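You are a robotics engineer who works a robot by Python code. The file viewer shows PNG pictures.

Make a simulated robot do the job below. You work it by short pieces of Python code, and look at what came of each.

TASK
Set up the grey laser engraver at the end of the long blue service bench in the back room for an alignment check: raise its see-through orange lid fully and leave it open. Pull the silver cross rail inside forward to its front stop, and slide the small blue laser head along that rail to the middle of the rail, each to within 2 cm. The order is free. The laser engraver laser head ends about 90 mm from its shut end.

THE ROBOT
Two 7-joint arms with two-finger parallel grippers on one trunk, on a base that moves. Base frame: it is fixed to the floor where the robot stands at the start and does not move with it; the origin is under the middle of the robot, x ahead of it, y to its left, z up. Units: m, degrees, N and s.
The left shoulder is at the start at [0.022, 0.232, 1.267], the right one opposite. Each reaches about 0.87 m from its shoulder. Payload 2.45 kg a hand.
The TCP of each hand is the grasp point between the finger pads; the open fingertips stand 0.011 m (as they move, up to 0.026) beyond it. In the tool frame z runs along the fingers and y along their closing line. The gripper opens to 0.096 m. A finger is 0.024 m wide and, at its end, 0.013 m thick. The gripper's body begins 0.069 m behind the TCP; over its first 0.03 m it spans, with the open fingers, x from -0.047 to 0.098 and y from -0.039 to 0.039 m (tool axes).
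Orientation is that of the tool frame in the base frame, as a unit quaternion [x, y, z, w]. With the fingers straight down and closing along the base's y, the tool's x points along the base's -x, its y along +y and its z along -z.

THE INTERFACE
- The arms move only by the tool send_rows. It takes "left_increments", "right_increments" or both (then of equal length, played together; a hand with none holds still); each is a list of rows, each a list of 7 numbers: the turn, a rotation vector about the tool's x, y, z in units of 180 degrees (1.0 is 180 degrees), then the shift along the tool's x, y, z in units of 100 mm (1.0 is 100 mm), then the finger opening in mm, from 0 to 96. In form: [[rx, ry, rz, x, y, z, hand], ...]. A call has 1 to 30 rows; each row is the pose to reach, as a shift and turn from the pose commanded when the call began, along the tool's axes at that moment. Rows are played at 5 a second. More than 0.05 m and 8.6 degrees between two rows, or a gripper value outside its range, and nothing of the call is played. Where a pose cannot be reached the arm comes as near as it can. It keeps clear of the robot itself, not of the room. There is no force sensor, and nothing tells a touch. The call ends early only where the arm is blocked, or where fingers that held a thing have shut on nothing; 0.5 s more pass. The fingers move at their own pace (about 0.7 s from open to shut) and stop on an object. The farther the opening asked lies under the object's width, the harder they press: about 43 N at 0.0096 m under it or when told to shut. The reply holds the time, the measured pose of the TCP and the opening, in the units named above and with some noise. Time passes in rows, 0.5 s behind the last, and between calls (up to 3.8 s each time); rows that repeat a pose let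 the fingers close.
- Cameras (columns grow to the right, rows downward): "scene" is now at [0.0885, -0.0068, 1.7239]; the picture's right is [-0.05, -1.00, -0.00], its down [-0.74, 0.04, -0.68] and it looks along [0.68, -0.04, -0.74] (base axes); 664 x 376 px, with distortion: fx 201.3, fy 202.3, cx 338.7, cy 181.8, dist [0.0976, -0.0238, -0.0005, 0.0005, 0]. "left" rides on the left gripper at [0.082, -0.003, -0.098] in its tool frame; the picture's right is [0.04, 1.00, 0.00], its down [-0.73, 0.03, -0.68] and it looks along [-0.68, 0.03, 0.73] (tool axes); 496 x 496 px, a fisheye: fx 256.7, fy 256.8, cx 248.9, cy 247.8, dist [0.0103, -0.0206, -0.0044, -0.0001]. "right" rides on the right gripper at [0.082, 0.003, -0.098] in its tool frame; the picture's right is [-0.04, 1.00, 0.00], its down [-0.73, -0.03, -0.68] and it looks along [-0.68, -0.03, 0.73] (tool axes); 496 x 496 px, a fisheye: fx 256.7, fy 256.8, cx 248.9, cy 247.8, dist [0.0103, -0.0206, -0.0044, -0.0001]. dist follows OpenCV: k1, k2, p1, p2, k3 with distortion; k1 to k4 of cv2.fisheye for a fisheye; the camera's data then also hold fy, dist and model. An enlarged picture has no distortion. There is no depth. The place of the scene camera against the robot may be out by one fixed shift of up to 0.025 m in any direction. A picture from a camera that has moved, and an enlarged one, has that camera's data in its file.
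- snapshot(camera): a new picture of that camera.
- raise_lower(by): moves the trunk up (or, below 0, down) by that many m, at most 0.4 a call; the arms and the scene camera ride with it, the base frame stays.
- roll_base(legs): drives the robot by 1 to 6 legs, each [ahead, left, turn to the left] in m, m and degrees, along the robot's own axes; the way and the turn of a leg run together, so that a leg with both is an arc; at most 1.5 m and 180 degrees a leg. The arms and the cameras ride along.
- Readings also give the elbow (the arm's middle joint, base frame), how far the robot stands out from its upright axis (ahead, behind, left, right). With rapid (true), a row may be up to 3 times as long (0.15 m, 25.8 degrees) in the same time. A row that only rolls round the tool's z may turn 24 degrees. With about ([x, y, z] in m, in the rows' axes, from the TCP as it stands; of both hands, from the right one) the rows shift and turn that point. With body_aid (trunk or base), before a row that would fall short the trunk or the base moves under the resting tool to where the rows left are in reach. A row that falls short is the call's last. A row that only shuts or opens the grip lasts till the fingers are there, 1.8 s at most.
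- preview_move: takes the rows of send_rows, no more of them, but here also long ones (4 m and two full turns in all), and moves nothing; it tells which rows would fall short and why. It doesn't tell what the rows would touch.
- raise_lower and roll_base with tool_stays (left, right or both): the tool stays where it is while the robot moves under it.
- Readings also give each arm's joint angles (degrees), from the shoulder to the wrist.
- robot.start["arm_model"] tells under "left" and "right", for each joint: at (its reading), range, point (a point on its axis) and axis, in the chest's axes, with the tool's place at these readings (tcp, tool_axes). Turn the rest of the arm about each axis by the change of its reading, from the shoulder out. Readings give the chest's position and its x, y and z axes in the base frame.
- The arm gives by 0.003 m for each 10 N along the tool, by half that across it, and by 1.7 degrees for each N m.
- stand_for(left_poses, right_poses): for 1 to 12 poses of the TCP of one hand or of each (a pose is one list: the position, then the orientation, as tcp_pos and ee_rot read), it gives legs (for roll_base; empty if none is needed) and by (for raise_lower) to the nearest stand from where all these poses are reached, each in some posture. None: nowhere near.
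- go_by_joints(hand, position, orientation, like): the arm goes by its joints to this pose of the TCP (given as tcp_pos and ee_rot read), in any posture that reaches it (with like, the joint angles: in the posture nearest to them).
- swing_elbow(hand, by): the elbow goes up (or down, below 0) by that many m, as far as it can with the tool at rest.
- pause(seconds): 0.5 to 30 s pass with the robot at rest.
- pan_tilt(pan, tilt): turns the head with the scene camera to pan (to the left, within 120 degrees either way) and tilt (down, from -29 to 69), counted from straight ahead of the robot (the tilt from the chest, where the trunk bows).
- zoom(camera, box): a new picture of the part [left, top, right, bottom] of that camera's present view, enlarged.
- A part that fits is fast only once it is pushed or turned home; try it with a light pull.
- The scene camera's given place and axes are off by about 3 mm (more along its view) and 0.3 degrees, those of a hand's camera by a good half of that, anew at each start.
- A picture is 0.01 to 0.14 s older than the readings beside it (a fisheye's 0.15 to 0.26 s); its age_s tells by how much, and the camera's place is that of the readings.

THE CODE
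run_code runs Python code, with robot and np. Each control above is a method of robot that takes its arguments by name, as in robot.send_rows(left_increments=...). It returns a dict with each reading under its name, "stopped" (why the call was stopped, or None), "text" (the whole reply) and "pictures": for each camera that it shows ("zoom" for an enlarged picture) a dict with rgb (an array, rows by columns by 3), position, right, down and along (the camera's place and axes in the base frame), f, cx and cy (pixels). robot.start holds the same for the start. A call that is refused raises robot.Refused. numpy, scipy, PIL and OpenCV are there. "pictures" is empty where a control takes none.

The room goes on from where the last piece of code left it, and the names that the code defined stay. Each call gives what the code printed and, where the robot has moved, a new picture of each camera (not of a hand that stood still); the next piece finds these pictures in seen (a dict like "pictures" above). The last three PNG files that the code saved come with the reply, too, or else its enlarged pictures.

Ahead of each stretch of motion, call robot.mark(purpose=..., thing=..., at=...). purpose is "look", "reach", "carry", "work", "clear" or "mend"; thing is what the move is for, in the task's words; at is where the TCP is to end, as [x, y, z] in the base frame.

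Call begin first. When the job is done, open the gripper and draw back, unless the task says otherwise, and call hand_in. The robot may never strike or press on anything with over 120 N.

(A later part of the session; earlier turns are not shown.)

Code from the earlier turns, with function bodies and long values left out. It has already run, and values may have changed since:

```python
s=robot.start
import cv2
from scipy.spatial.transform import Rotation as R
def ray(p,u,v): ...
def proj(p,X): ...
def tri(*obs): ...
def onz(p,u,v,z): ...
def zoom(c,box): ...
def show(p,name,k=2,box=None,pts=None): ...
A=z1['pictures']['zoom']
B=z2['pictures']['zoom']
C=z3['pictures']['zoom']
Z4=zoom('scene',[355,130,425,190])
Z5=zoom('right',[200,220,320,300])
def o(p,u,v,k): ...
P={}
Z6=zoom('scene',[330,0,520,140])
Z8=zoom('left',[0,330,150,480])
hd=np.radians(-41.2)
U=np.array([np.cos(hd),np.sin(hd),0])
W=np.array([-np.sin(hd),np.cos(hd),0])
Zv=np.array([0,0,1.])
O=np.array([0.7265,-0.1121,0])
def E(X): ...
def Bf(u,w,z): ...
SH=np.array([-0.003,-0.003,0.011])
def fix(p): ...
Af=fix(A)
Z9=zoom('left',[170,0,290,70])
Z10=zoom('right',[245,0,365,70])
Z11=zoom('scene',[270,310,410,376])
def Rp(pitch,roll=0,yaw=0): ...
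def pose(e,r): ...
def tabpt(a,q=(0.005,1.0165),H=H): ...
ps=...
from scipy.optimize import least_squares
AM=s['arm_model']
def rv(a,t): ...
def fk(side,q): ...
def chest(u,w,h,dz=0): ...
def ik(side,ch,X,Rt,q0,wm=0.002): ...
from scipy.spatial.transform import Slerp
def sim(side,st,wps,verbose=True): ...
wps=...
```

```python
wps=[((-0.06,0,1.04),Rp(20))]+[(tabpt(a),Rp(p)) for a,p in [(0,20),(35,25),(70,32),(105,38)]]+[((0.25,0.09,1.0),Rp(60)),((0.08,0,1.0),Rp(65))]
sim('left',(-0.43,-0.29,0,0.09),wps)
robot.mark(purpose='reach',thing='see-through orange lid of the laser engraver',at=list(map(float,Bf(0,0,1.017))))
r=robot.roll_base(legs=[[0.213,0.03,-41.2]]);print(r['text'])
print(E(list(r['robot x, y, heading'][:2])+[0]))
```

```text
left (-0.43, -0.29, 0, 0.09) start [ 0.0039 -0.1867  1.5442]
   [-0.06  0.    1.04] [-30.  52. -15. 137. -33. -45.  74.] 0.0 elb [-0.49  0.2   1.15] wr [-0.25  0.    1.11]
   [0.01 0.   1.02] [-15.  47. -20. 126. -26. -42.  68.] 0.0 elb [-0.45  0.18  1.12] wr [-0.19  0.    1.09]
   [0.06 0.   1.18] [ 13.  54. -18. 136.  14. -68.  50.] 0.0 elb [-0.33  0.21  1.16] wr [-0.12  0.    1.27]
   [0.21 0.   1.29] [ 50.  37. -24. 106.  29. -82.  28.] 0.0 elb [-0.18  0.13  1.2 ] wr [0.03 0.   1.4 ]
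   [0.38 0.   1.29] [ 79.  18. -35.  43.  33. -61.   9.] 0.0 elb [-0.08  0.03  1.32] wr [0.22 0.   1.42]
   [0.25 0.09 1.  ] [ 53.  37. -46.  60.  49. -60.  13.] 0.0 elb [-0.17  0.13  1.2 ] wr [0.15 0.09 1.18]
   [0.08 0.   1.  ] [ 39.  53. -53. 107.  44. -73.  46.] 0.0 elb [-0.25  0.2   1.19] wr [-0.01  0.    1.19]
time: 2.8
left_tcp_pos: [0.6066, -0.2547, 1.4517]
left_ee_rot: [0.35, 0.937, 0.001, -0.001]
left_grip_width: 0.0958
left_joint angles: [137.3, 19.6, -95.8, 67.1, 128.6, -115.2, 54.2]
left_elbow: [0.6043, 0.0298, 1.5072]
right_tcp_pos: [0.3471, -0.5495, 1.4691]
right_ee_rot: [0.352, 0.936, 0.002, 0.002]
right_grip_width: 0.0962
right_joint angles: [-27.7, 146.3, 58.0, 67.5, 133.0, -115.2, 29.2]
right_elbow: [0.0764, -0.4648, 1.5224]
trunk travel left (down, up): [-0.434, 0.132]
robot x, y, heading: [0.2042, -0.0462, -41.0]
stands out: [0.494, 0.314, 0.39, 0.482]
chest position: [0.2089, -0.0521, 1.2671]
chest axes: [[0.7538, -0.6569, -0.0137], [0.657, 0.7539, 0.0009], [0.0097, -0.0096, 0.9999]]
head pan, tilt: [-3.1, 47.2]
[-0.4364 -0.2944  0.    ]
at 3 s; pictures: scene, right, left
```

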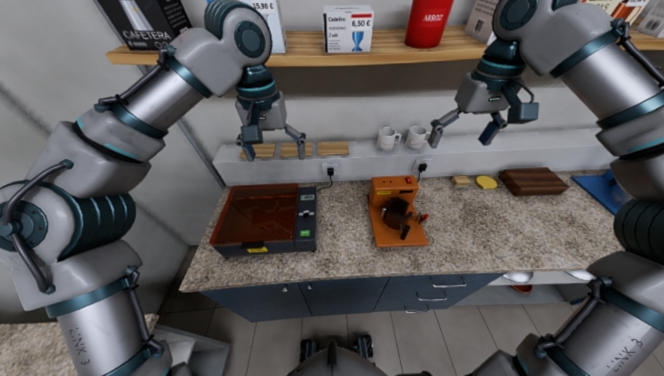

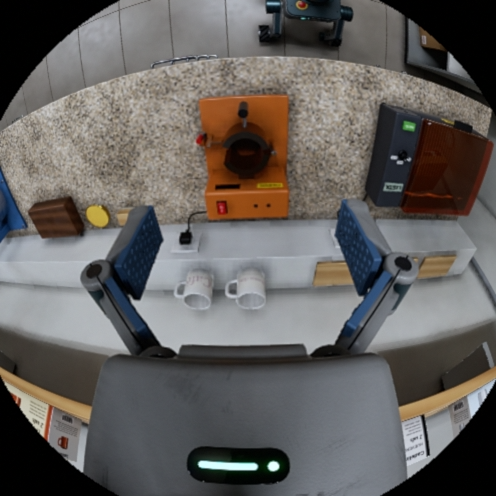

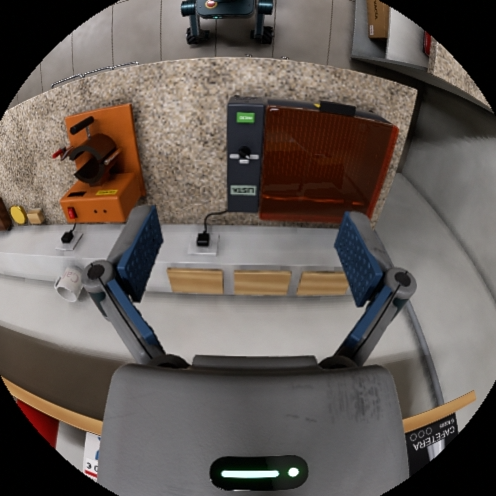

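```python
S1=dict(seen)
Y1=zoom('left',[245,80,410,245]);Y2=zoom('right',[365,100,495,230]);Y3=fix(zoom('scene',[195,175,330,265]))
pts=[Bf(0,.039,1.02),Bf(0,-.039,1.02),Bf(0.022,.039,1.02),Bf(0.022,-.039,1.02)]+[Bf(u,w,z) for u in (0.021,0.30) for w in (-.15,.15) for z in (1.008,1.035)]
show(Y1,'a.png',2.5,pts=pts);show(Y2,'b.png',2.5,pts=pts);show(Y3,'c.png',2,pts=pts)
print('shelf corner',E(tri((fix(S1['scene']),107,52),o(fix(Z6),197,82,1.5))[0]),E(tri((fix(S1['scene']),110,64),o(fix(Z6),197,110,1.5))[0]))
```

```text
shelf corner [0.3748 0.3162 1.5253] [0.2777 0.2461 1.5262]
at 3 s; pictures: a.png, b.png, c.png
```

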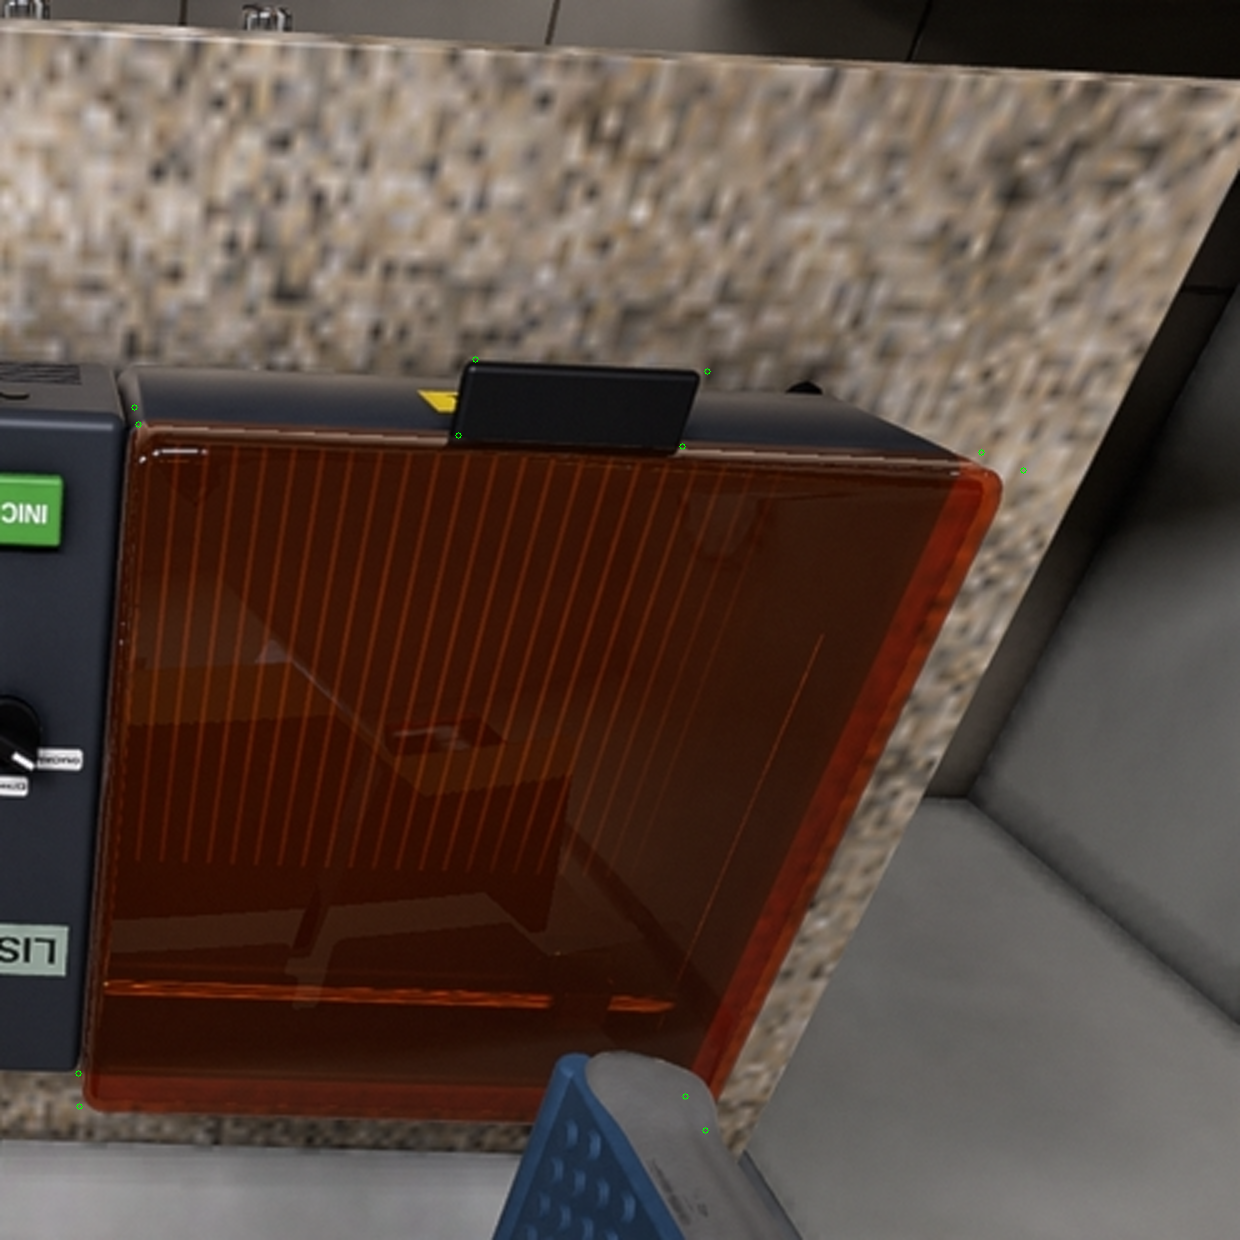

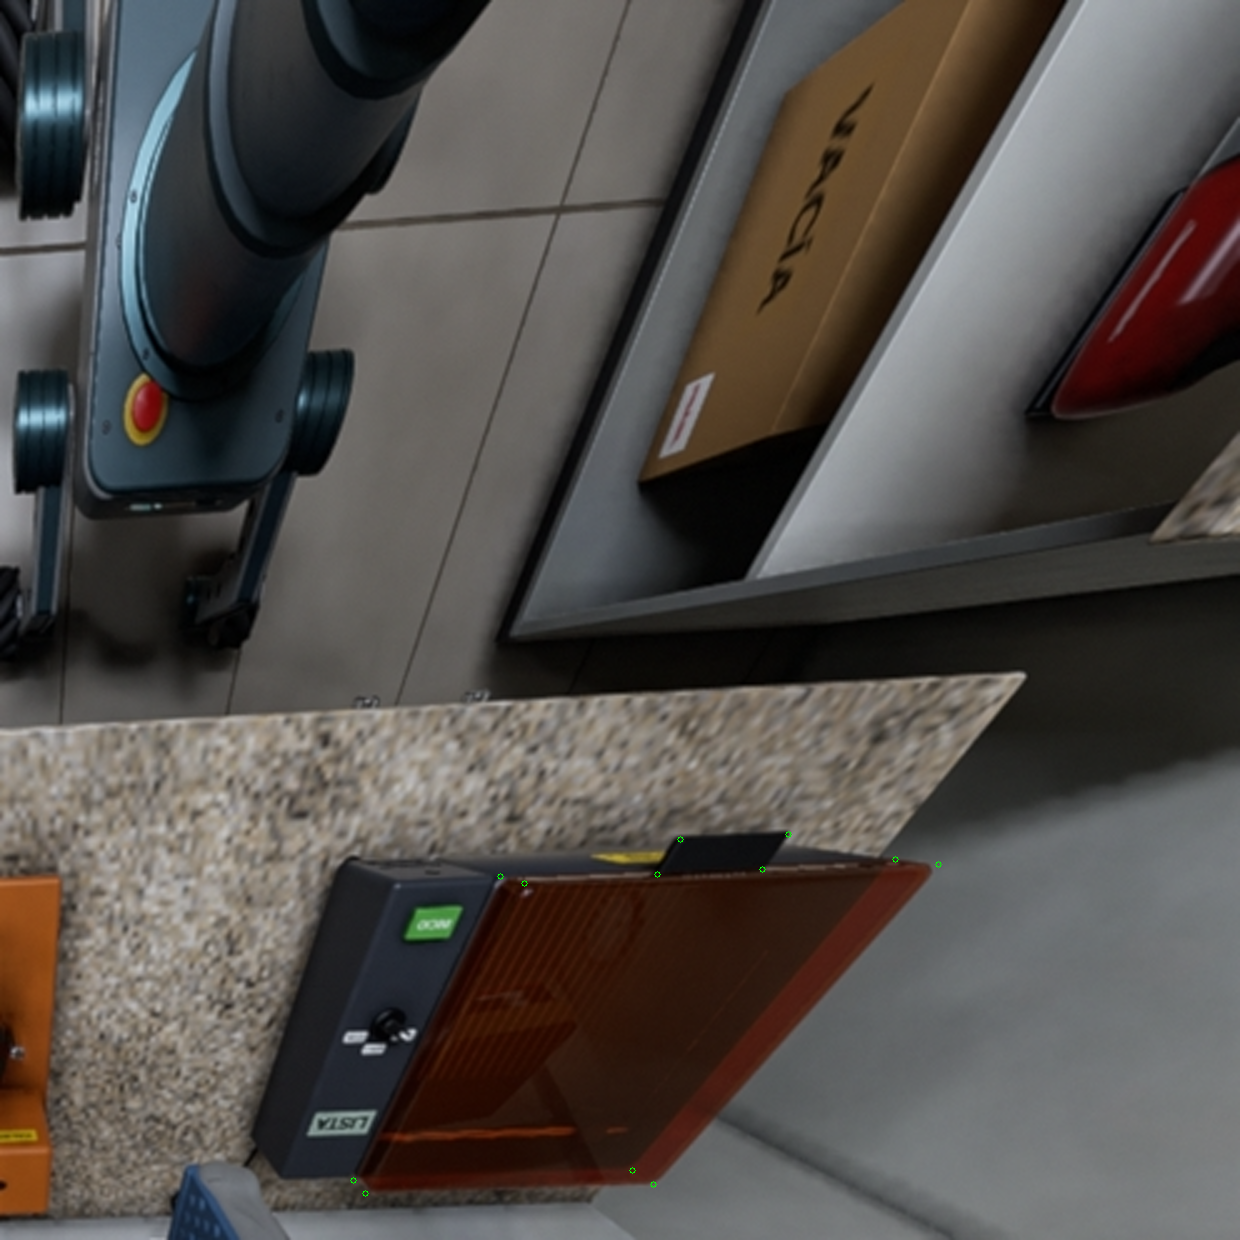

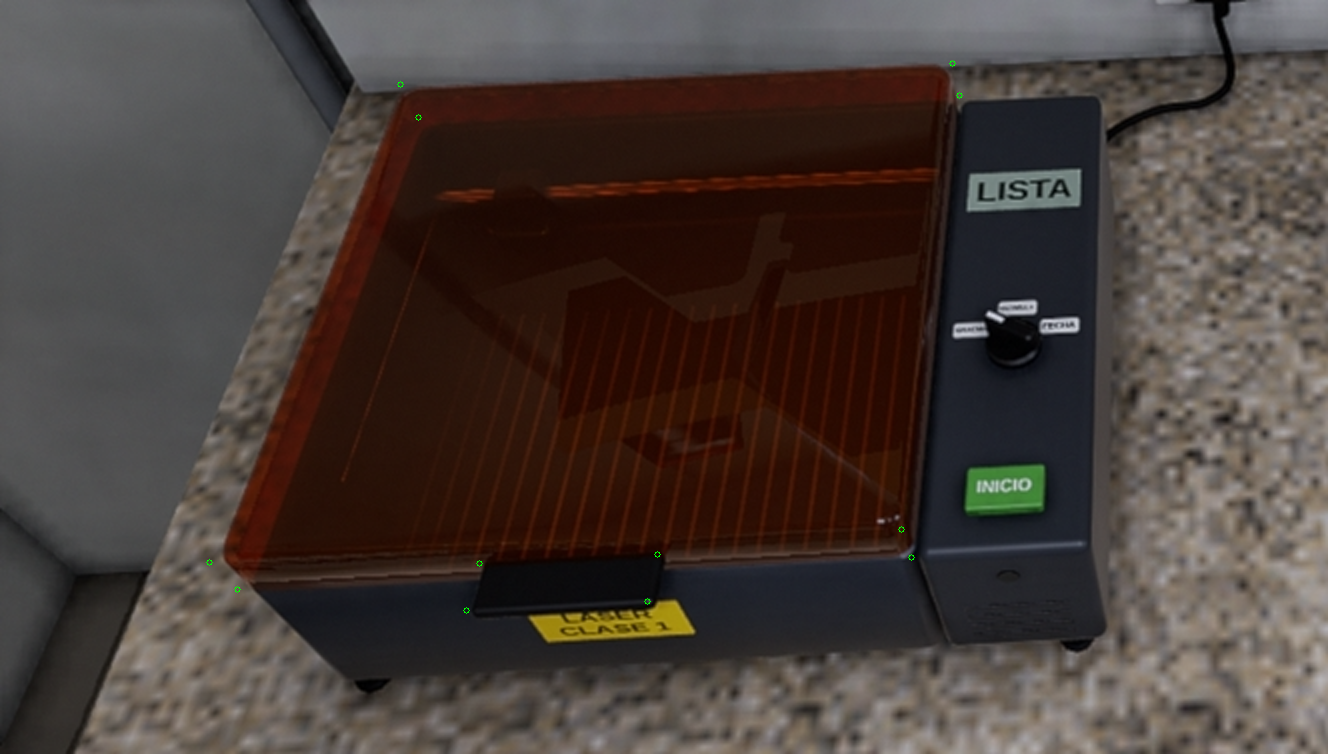

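```python
r=robot.raise_lower(by=0.09);print(r['text'])
last=r
def cur(r=None):
    r=r or last;return np.array(r['left_tcp_pos']),R.from_quat(r['left_ee_rot'])
def rows_of(path,start=None):
    X0,R0=start or cur()
    return [list(map(float,np.r_[(R0.inv()*Rt).as_rotvec()/np.pi,R0.inv().apply(X-X0)*10,g])) for X,Rt,g in path]
def seg(a,b,g,step=0.04,astep=7,n=None):
    (X0,R0),(X1,R1)=a,b
    n=n or max(1,int(np.ceil(max(np.linalg.norm(X1-X0)/step,np.degrees((R0.inv()*R1).magnitude())/astep))))
    sl=Slerp([0,1],R.concatenate([R0,R1]))
    return [(X0+(X1-X0)*t,sl(t),g) for t in np.linspace(0,1,n+1)[1:]]
def rep(r):
    global last;last=r
    X,Rt=cur(r);zz=Rt.as_matrix()[:,2]
    print('stopped',r['stopped'],'t',r['time'],'tcp',E(X),'pitch',round(np.degrees(np.arcsin(-zz[2])),1),'y.W',Rt.as_matrix()[:,1]@np.stack([U,W,Zv],1),'grip',r['left_grip_width'],'q',r['left_joint angles'],'elbow',E(r['left_elbow']),'chest',E(r['chest position']))
pre=(Bf(-0.06,-0.002,1.04),Rp(20))
path=seg(cur(),pre,96)
print(len(path))
arc=[(Bf(*tabpt(a)),Rp(20+18*a/105),96) for a in np.linspace(0,105,10)]
print(robot.preview_move(left_increments=rows_of(path+arc))['text'])
```

```text
time: 4.4
left_tcp_pos: [0.6062, -0.2543, 1.5402]
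left_ee_rot: [0.35, 0.937, 0.001, -0.001]
left_grip_width: 0.0958
left_joint angles: [136.9, 19.4, -96.3, 66.6, 128.7, -115.1, 53.7]
left_elbow: [0.6001, 0.0279, 1.5972]
right_tcp_pos: [0.3466, -0.5491, 1.5588]
right_ee_rot: [0.352, 0.936, 0.002, 0.002]
right_grip_width: 0.0962
right_joint angles: [-28.6, 146.3, 58.3, 67.3, 132.7, -115.2, 29.2]
right_elbow: [0.0767, -0.4613, 1.6118]
trunk travel left (down, up): [-0.524, 0.042]
robot x, y, heading: [0.2041, -0.0463, -41.0]
stands out: [0.495, 0.314, 0.389, 0.482]
chest position: [0.2083, -0.0492, 1.3564]
chest axes: [[0.754, -0.6569, -0.0047], [0.6569, 0.754, 0.001], [0.0029, -0.0038, 1.0]]
head pan, tilt: [-3.1, 47.2]
14
left hand would fall short: row 8, 9, 10, 11, 12, 13, 14, 15, 16, 17 (row 8: joint 4 at its end (1 is at the shoulder); short by 0.007 m and 1.0 degrees; another posture of the arm reaches the last pose; with body_aid the robot looks for a place from which the rows are in reach)
at 4 s; pictures: scene, right, left
```

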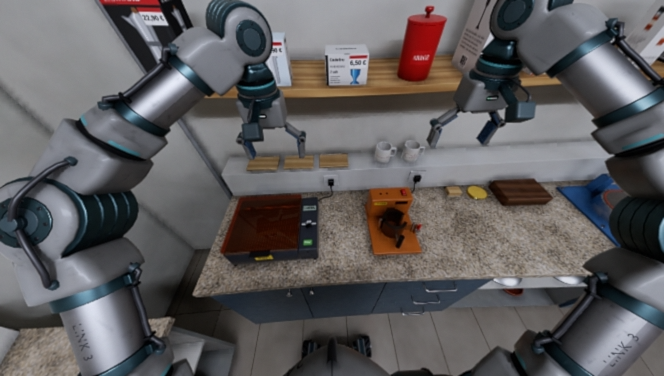

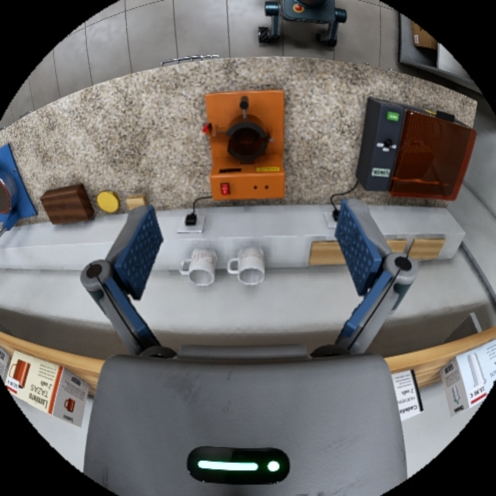

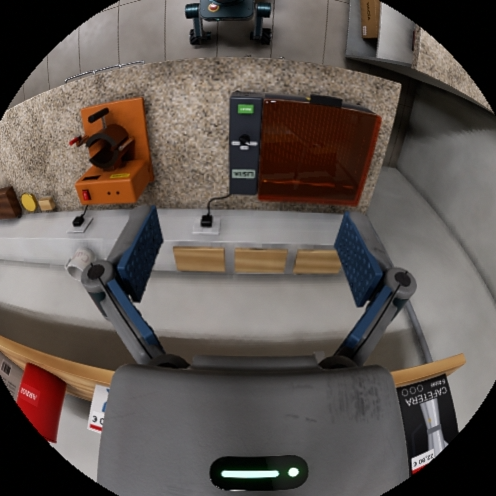

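```python
X0,R0=cur();e0=E(X0);print(e0)
def mkpath(ue=-0.035,ze=1.032,pe=20,n=16,k=1.5,bul=0.03):
    out=[]
    for t in np.linspace(0,1,n+1)[1:]:
        sp=1-(1-t)**k
        e=e0+(np.array([ue,-0.002,ze])-e0)*sp;e[0]+=bul*np.sin(np.pi*sp)
        out.append((Bf(*e),Rp(90+(pe-90)*t),96))
    return out
path=mkpath(n=18,k=1.5)
sh=Bf(-0.42,-0.062,1.356)
for X,Rt,g in path: print(E(X),round(np.linalg.norm(X-0.207*Rt.as_matrix()[:,2]-sh),3))
print(robot.preview_move(left_increments=rows_of(path+arc))['text'])
```

```text
[ 0.0032 -0.1862  1.5402]
[ 0.0077 -0.1711  1.4984] 0.552
[ 0.0116 -0.1564  1.4579] 0.516
[ 0.0145 -0.1422  1.4186] 0.481
[ 0.0162 -0.1284  1.3806] 0.447
[ 0.0165 -0.1151  1.3439] 0.414
[ 0.0155 -0.1023  1.3086] 0.383
[ 0.0132 -0.09    1.2748] 0.355
[ 0.0097 -0.0783  1.2424] 0.329
[ 0.0054 -0.0671  1.2117] 0.308
[ 0.0004 -0.0566  1.1826] 0.291
[-0.005  -0.0467  1.1552] 0.279
[-0.0106 -0.0375  1.1298] 0.273
[-0.0161 -0.029   1.1064] 0.273
[-0.0213 -0.0213  1.0852] 0.278
[-0.026  -0.0145  1.0666] 0.287
[-0.0301 -0.0088  1.0508] 0.299
[-0.0333 -0.0044  1.0387] 0.311
[-0.035 -0.002  1.032] 0.322
every row is in reach
at 4 s; pictures: scene
```

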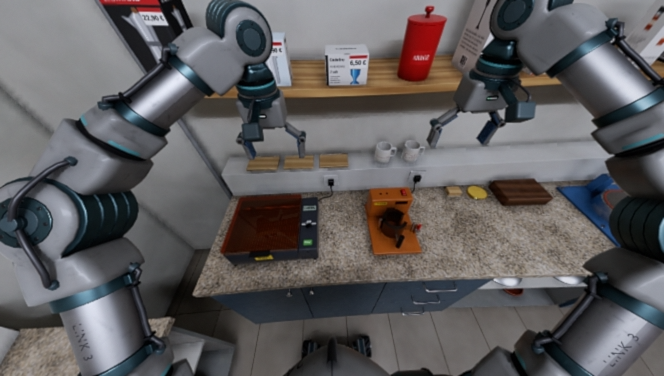

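```python
robot.mark(purpose='reach',thing='see-through orange lid of the laser engraver',at=list(map(float,Bf(0,-0.002,1.017))))
r=robot.send_rows(left_increments=rows_of(path));rep(r);print(r['text'])
cmd=path[-1][:2]
```

```text
stopped None t 8.5 tcp [-0.0341 -0.0014  1.0324] pitch 20.1 y.W [-0.0009  1.     -0.0041] grip 0.0958 q [66.5, 69.7, -124.0, 133.2, -37.3, -72.4, 116.9] elbow [-0.2964  0.2525  1.2821] chest [-0.433  -0.2918  1.3564]
time: 8.5
left_tcp_pos: [0.6999, -0.0907, 1.0324]
left_ee_rot: [0.287, 0.768, -0.203, 0.536]
left_grip_width: 0.0958
left_joint angles: [66.5, 69.7, -124.0, 133.2, -37.3, -72.4, 116.9]
left_elbow: [0.6698, 0.2731, 1.2821]
right_tcp_pos: [0.3474, -0.5471, 1.5602]
right_ee_rot: [0.352, 0.936, 0.002, 0.002]
right_grip_width: 0.0962
right_joint angles: [-28.7, 146.5, 58.3, 66.9, 132.7, -115.3, 29.0]
right_elbow: [0.077, -0.4641, 1.6137]
left joints allow a turn about the tool's z of: [290.0, -60.0]
trunk travel left (down, up): [-0.524, 0.042]
robot x, y, heading: [0.2042, -0.0463, -41.0]
stands out: [0.489, 0.314, 0.62, 0.479]
chest position: [0.2085, -0.0464, 1.3564]
chest axes: [[0.754, -0.6569, -0.0039], [0.6569, 0.754, -0.0007], [0.0034, -0.0021, 1.0]]
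head pan, tilt: [-3.1, 47.2]
at 8 s; pictures: scene, left
```

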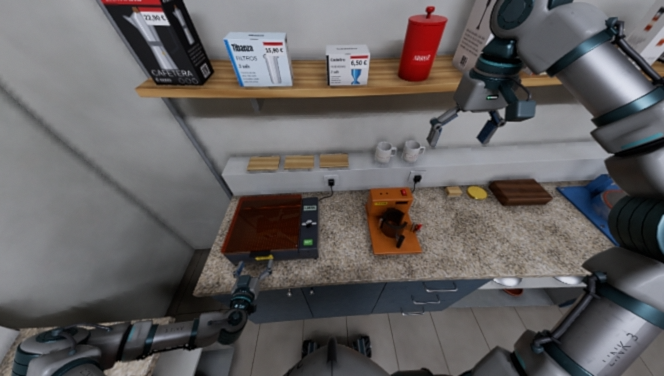

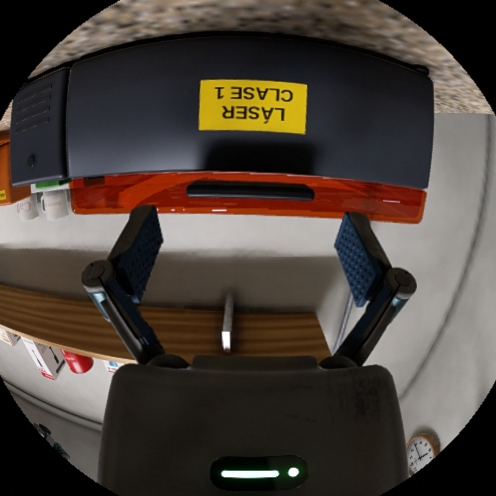

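```python
L1=seen['left'];Y4=zoom('left',[120,90,390,320])
pts=[Bf(u,w,z) for u in (0,0.025) for w in (-.042,.038) for z in (1.013,1.02)]
X,Rt=cur()
pts+=[X+Rt.apply([x,y,z]) for x in (-.012,.012) for y in (-.048,.048) for z in (0.011,0)]
show(Y4,'a.png',2.5,pts=pts)
```

```text
at 8 s; pictures: a.png
```

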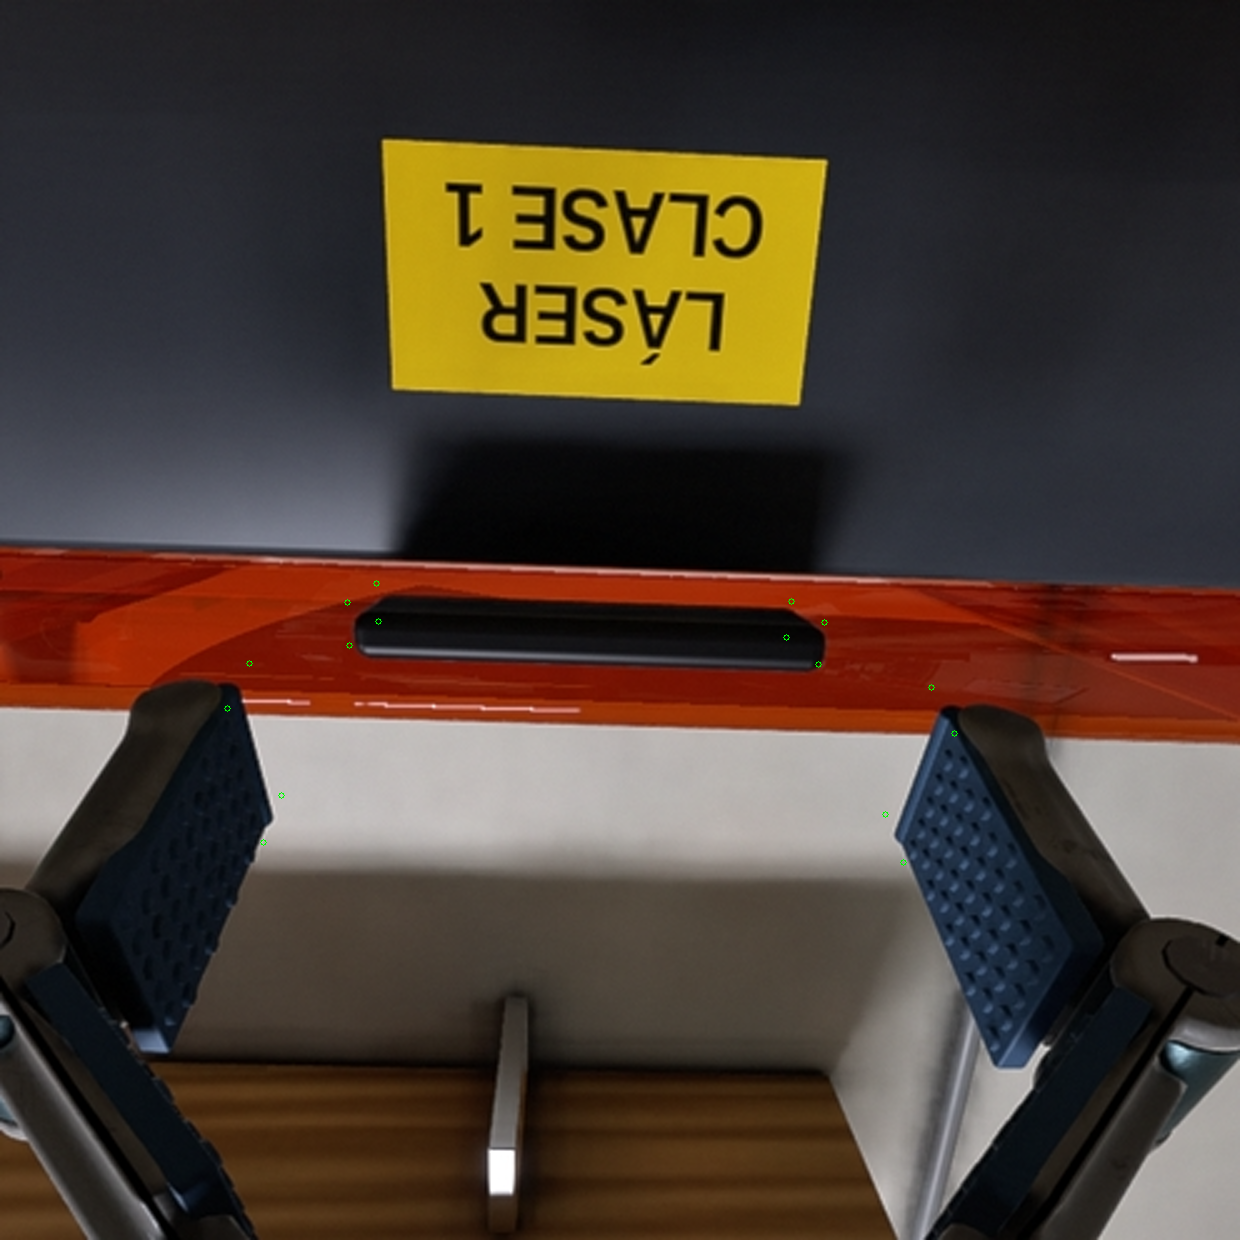

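```python
w0=-0.0015
g=(Bf(-0.0005,w0,1.020),Rp(20))
path=seg(cmd,g,96,n=2)+[(g[0],g[1],74)]
r=robot.send_rows(left_increments=rows_of(path,cmd));rep(r);cmd=g
Y5=zoom('left',[150,150,360,320]);Y6=fix(zoom('scene',[215,230,295,290]))
show(Y5,'a.png',2);show(Y6,'b.png',1.5)
```

```text
stopped None t 9.8 tcp [0.0009 0.0004 1.0196] pitch 20.1 y.W [-0.0051  1.     -0.0048] grip 0.0801 q [66.9, 66.5, -121.2, 127.3, -34.1, -69.1, 117.9] elbow [-0.274   0.2435  1.2795] chest [-0.4331 -0.2917  1.3564]
at 10 s; pictures: scene, left, a.png, b.png
```

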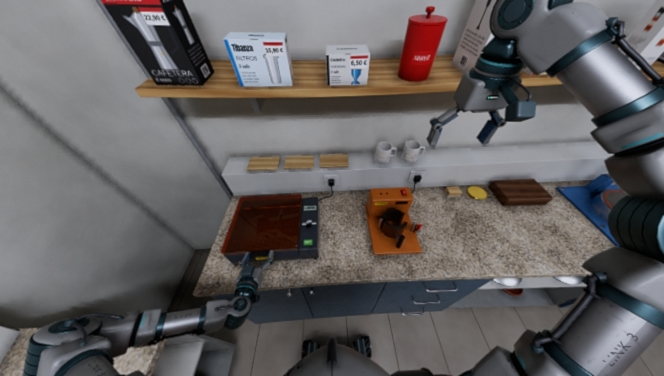

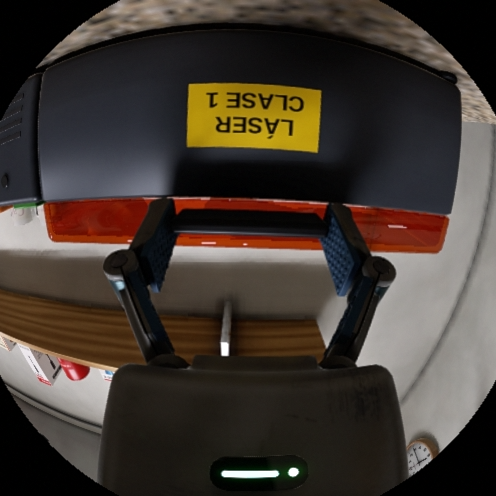

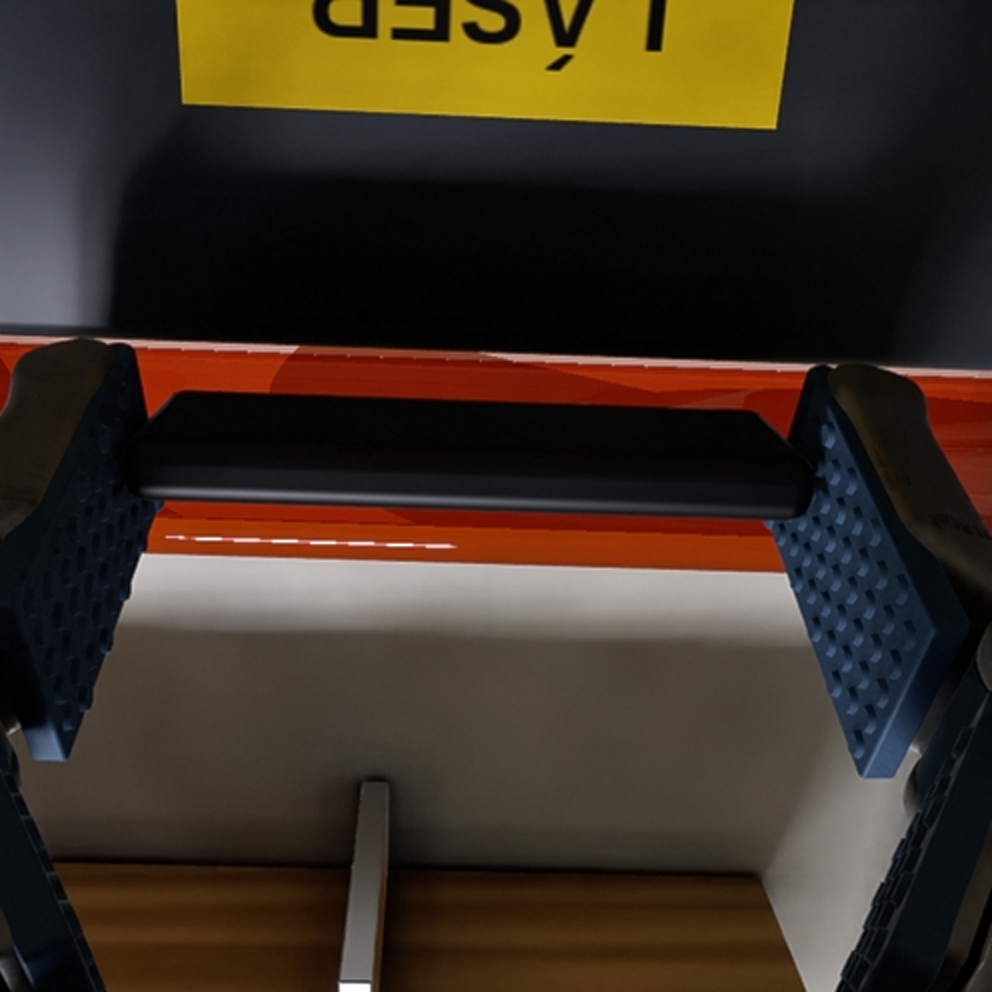

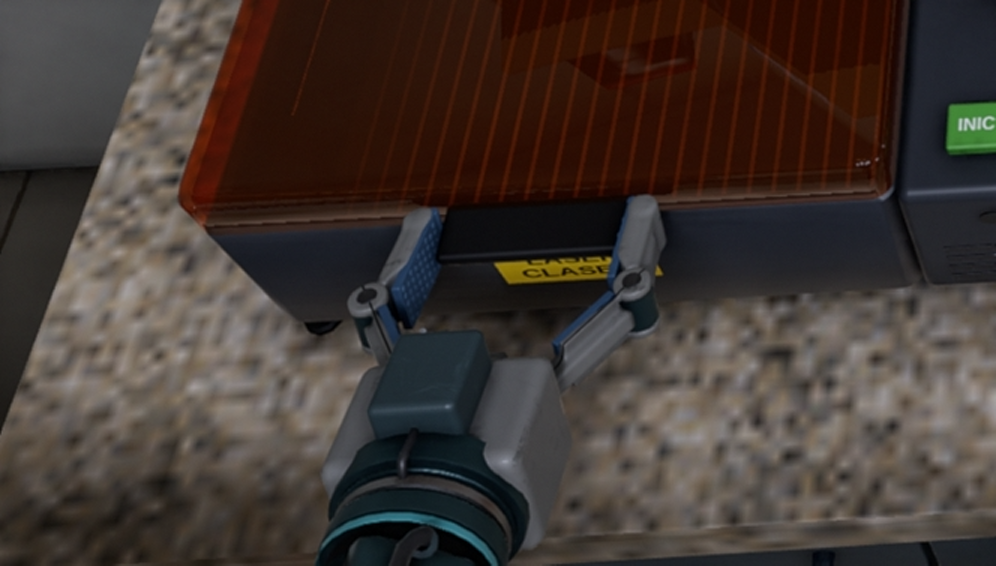

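```python
H=np.array([0.30,1.012]);Q=(0.0065,1.0176)
def lidpose(a,H=None,dr=0):
    H=globals()['H'] if H is None else H
    p=np.interp(a,[0,50,110],[20,32,38]);Rt=Rp(p);e=tabpt(a,(Q[0]-dr,Q[1]),H);e[1]=w0
    return Bf(*e)-0.007*Rt.as_matrix()[:,2],Rt
robot.mark(purpose='work',thing='see-through orange lid of the laser engraver',at=list(map(float,lidpose(100)[0])))
path=[(*lidpose(a),74) for a in [2,5,9,14,19,24,29,34,39,44,48]]
r=robot.send_rows(left_increments=rows_of(path,cmd));rep(r);cmd=path[-1][:2]
def lidpts(a,H=None):
    H=globals()['H'] if H is None else H
    out=[]
    for u,z,ws in [(0,1.0145,.04),(0,1.022,.04),(0.025,1.0145,.04),(0.025,1.010,.146),(0.025,1.035,.146),(0.30,1.035,.146),(0.30,1.010,.146)]:
        e=tabpt(a,(u,z),H)
        out+=[Bf(e[0],w0+k*ws,e[2]) for k in (-1,1)]
    return out
Y5=zoom('left',[150,150,360,320]);Y6=fix(zoom('scene',[185,135,335,265]));Y7=zoom('right',[355,90,480,215])
show(Y5,'a.png',2,pts=lidpts(48));show(Y6,'b.png',2,pts=lidpts(48));show(Y7,'c.png',2,pts=lidpts(48))
```

```text
stopped None t 12.4 tcp [0.1032 0.0008 1.2385] pitch 31.9 y.W [-0.0027  1.     -0.0023] grip 0.0801 q [106.3, 68.8, -109.6, 128.1, 34.8, -59.2, 78.5] elbow [-0.2682  0.2495  1.3887] chest [-0.4306 -0.2914  1.3543]
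at 12 s; pictures: scene, left, a.png, b.png, c.png
```

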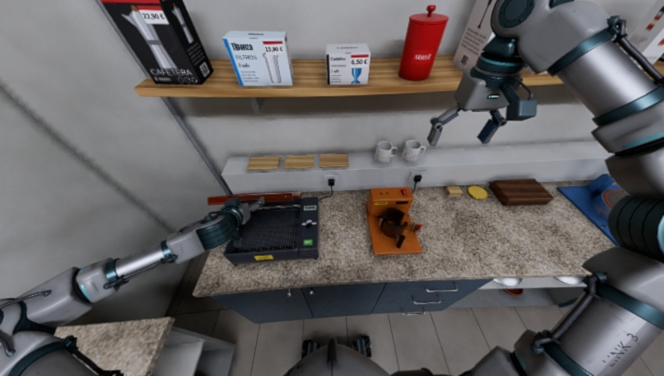

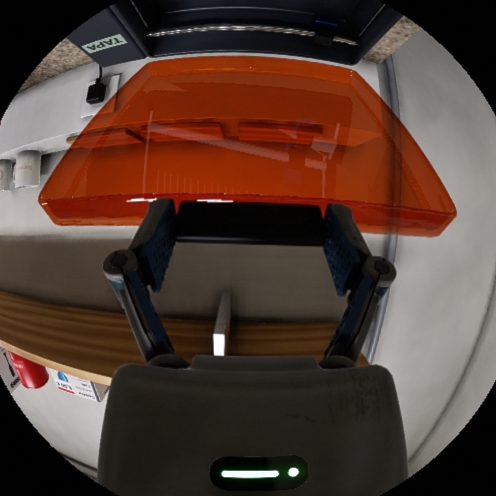

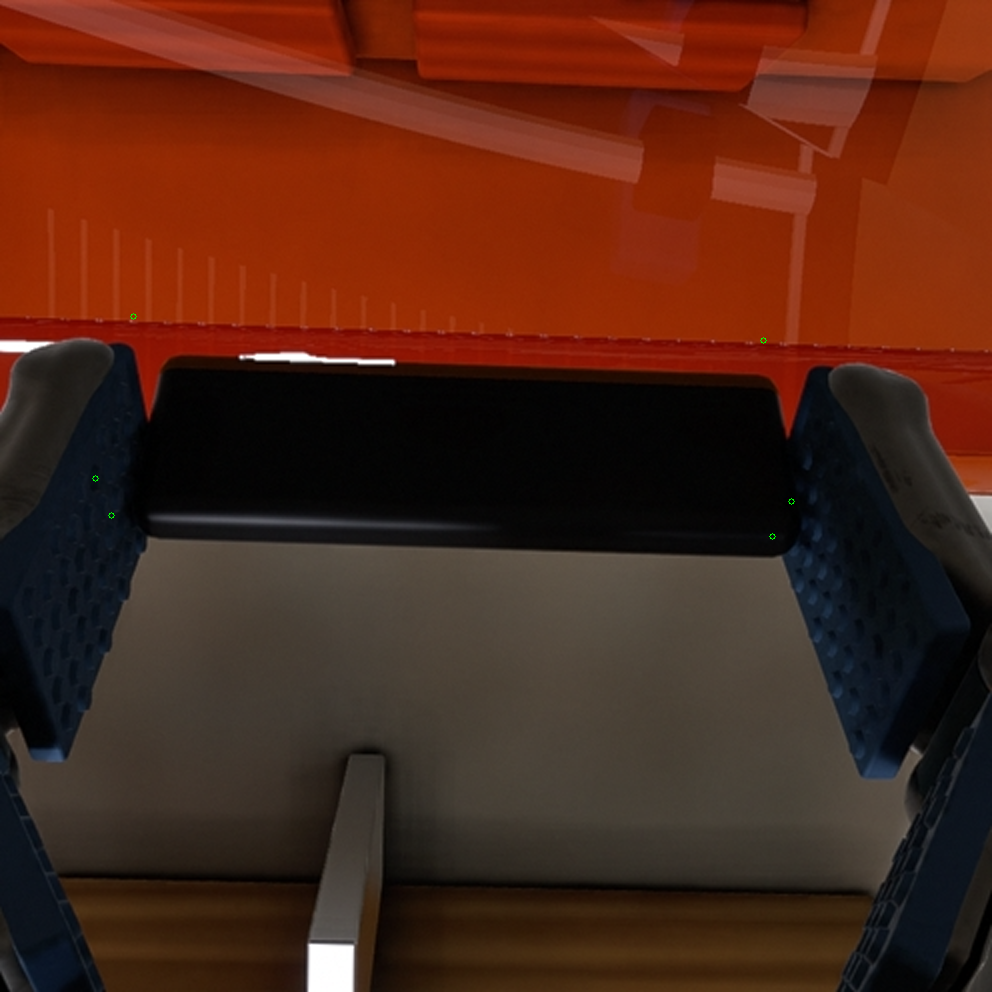

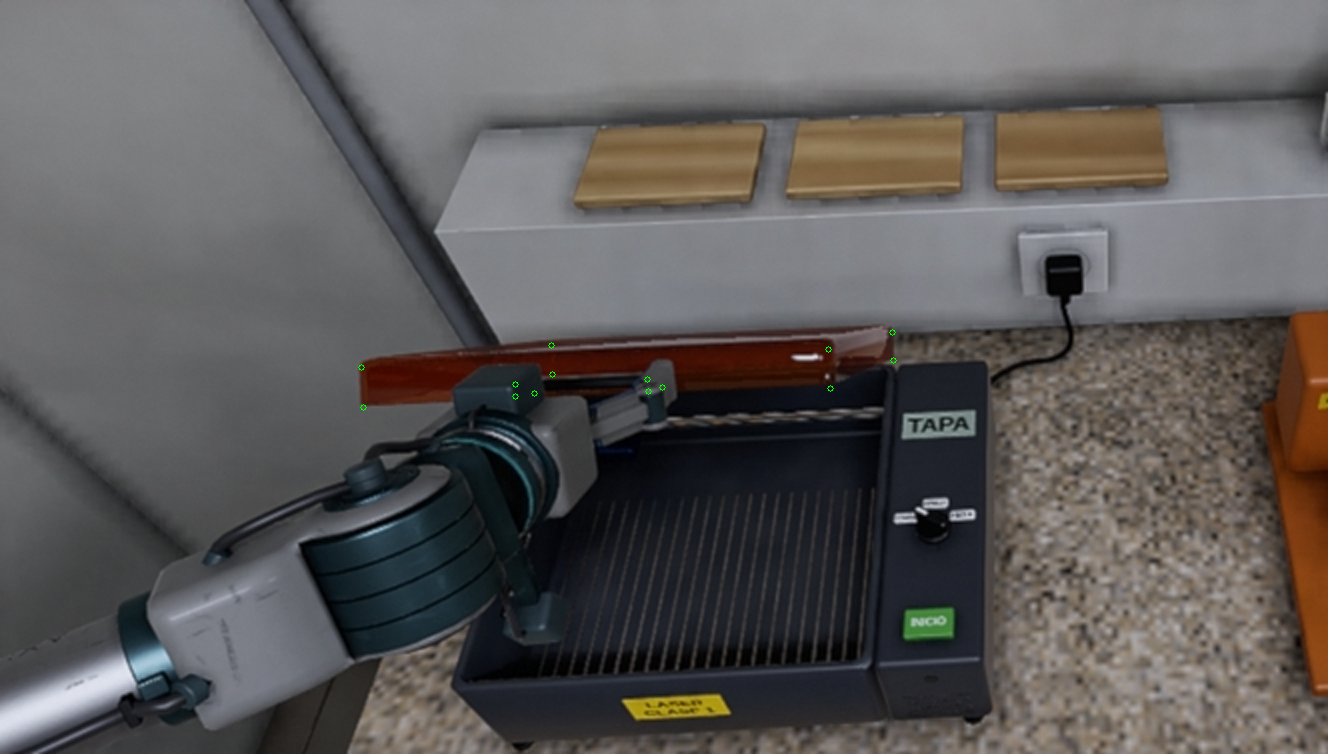

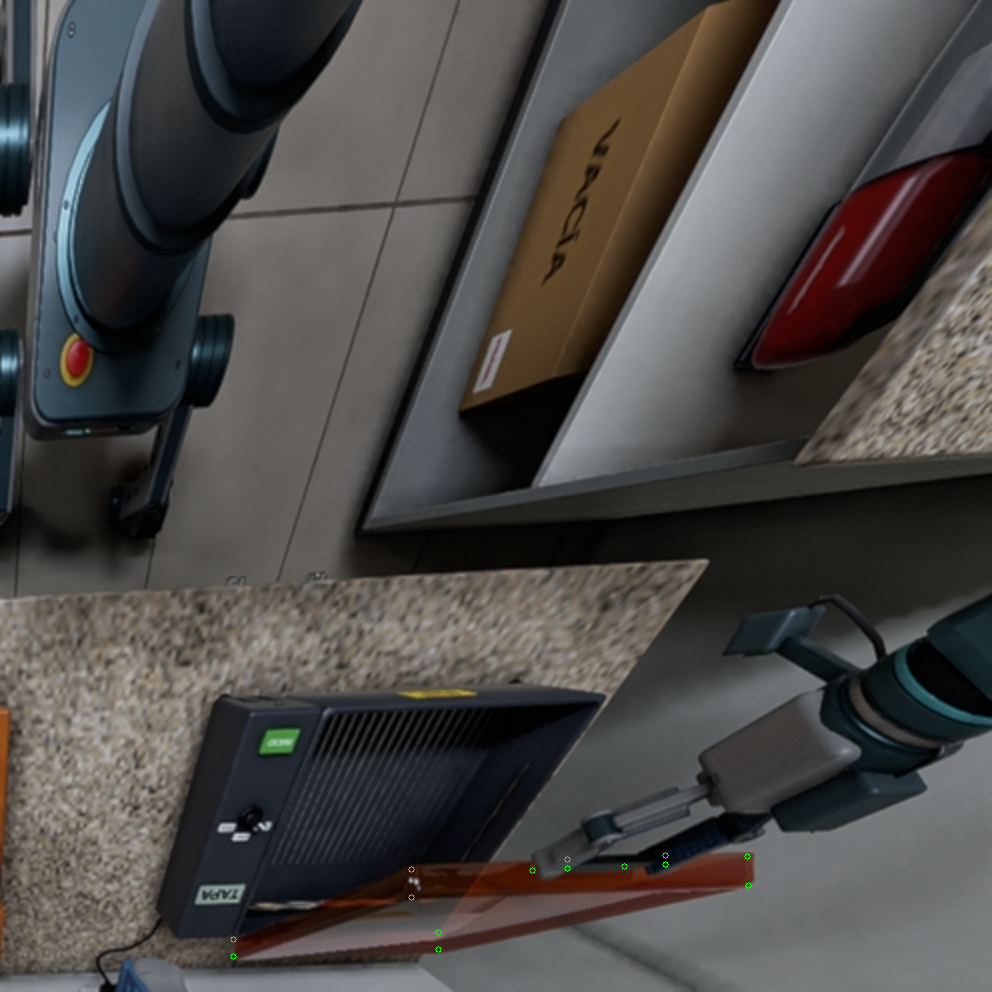

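```python
def intool(p,l,rr,wd=0.079,k=2,st=None):
    X,Rt=st or cur();o1,d1=ray(*o(p,*l,k));o2,d2=ray(*o(p,*rr,k))
    oc=Rt.inv().apply(o1-X);d1=Rt.inv().apply(d1);d2=Rt.inv().apply(d2)
    d1/=np.hypot(d1[0],d1[2]);d2/=np.hypot(d2[0],d2[2]);t=wd/(d2[1]-d1[1])
    c=oc+t*(d1+d2)/2
    return c,E(X+Rt.apply(c))
print('front',intool(Y5,(132,505),(800,527),.08),tabpt(48,(0.002,1.016),H))
print('root',intool(Y5,(163,360),(778,380),.08),tabpt(48,(0.025,1.015),H))
L2=zoom('left',[125,0,385,100]);L3=zoom('left',[290,0,370,80])
show(L2,'a.png',2.5,pts=lidpts(48));show(L3,'b.png',2)
```

```text
front (array([-0.0027,  0.0005,  0.001 ]), array([0.1055, 0.0013, 1.2402])) [0.1036 0.     1.2361]
root (array([0.004 , 0.0008, 0.0224]), array([0.1202, 0.0016, 1.2232])) [0.1182 0.     1.2184]
at 12 s; pictures: a.png, b.png
```

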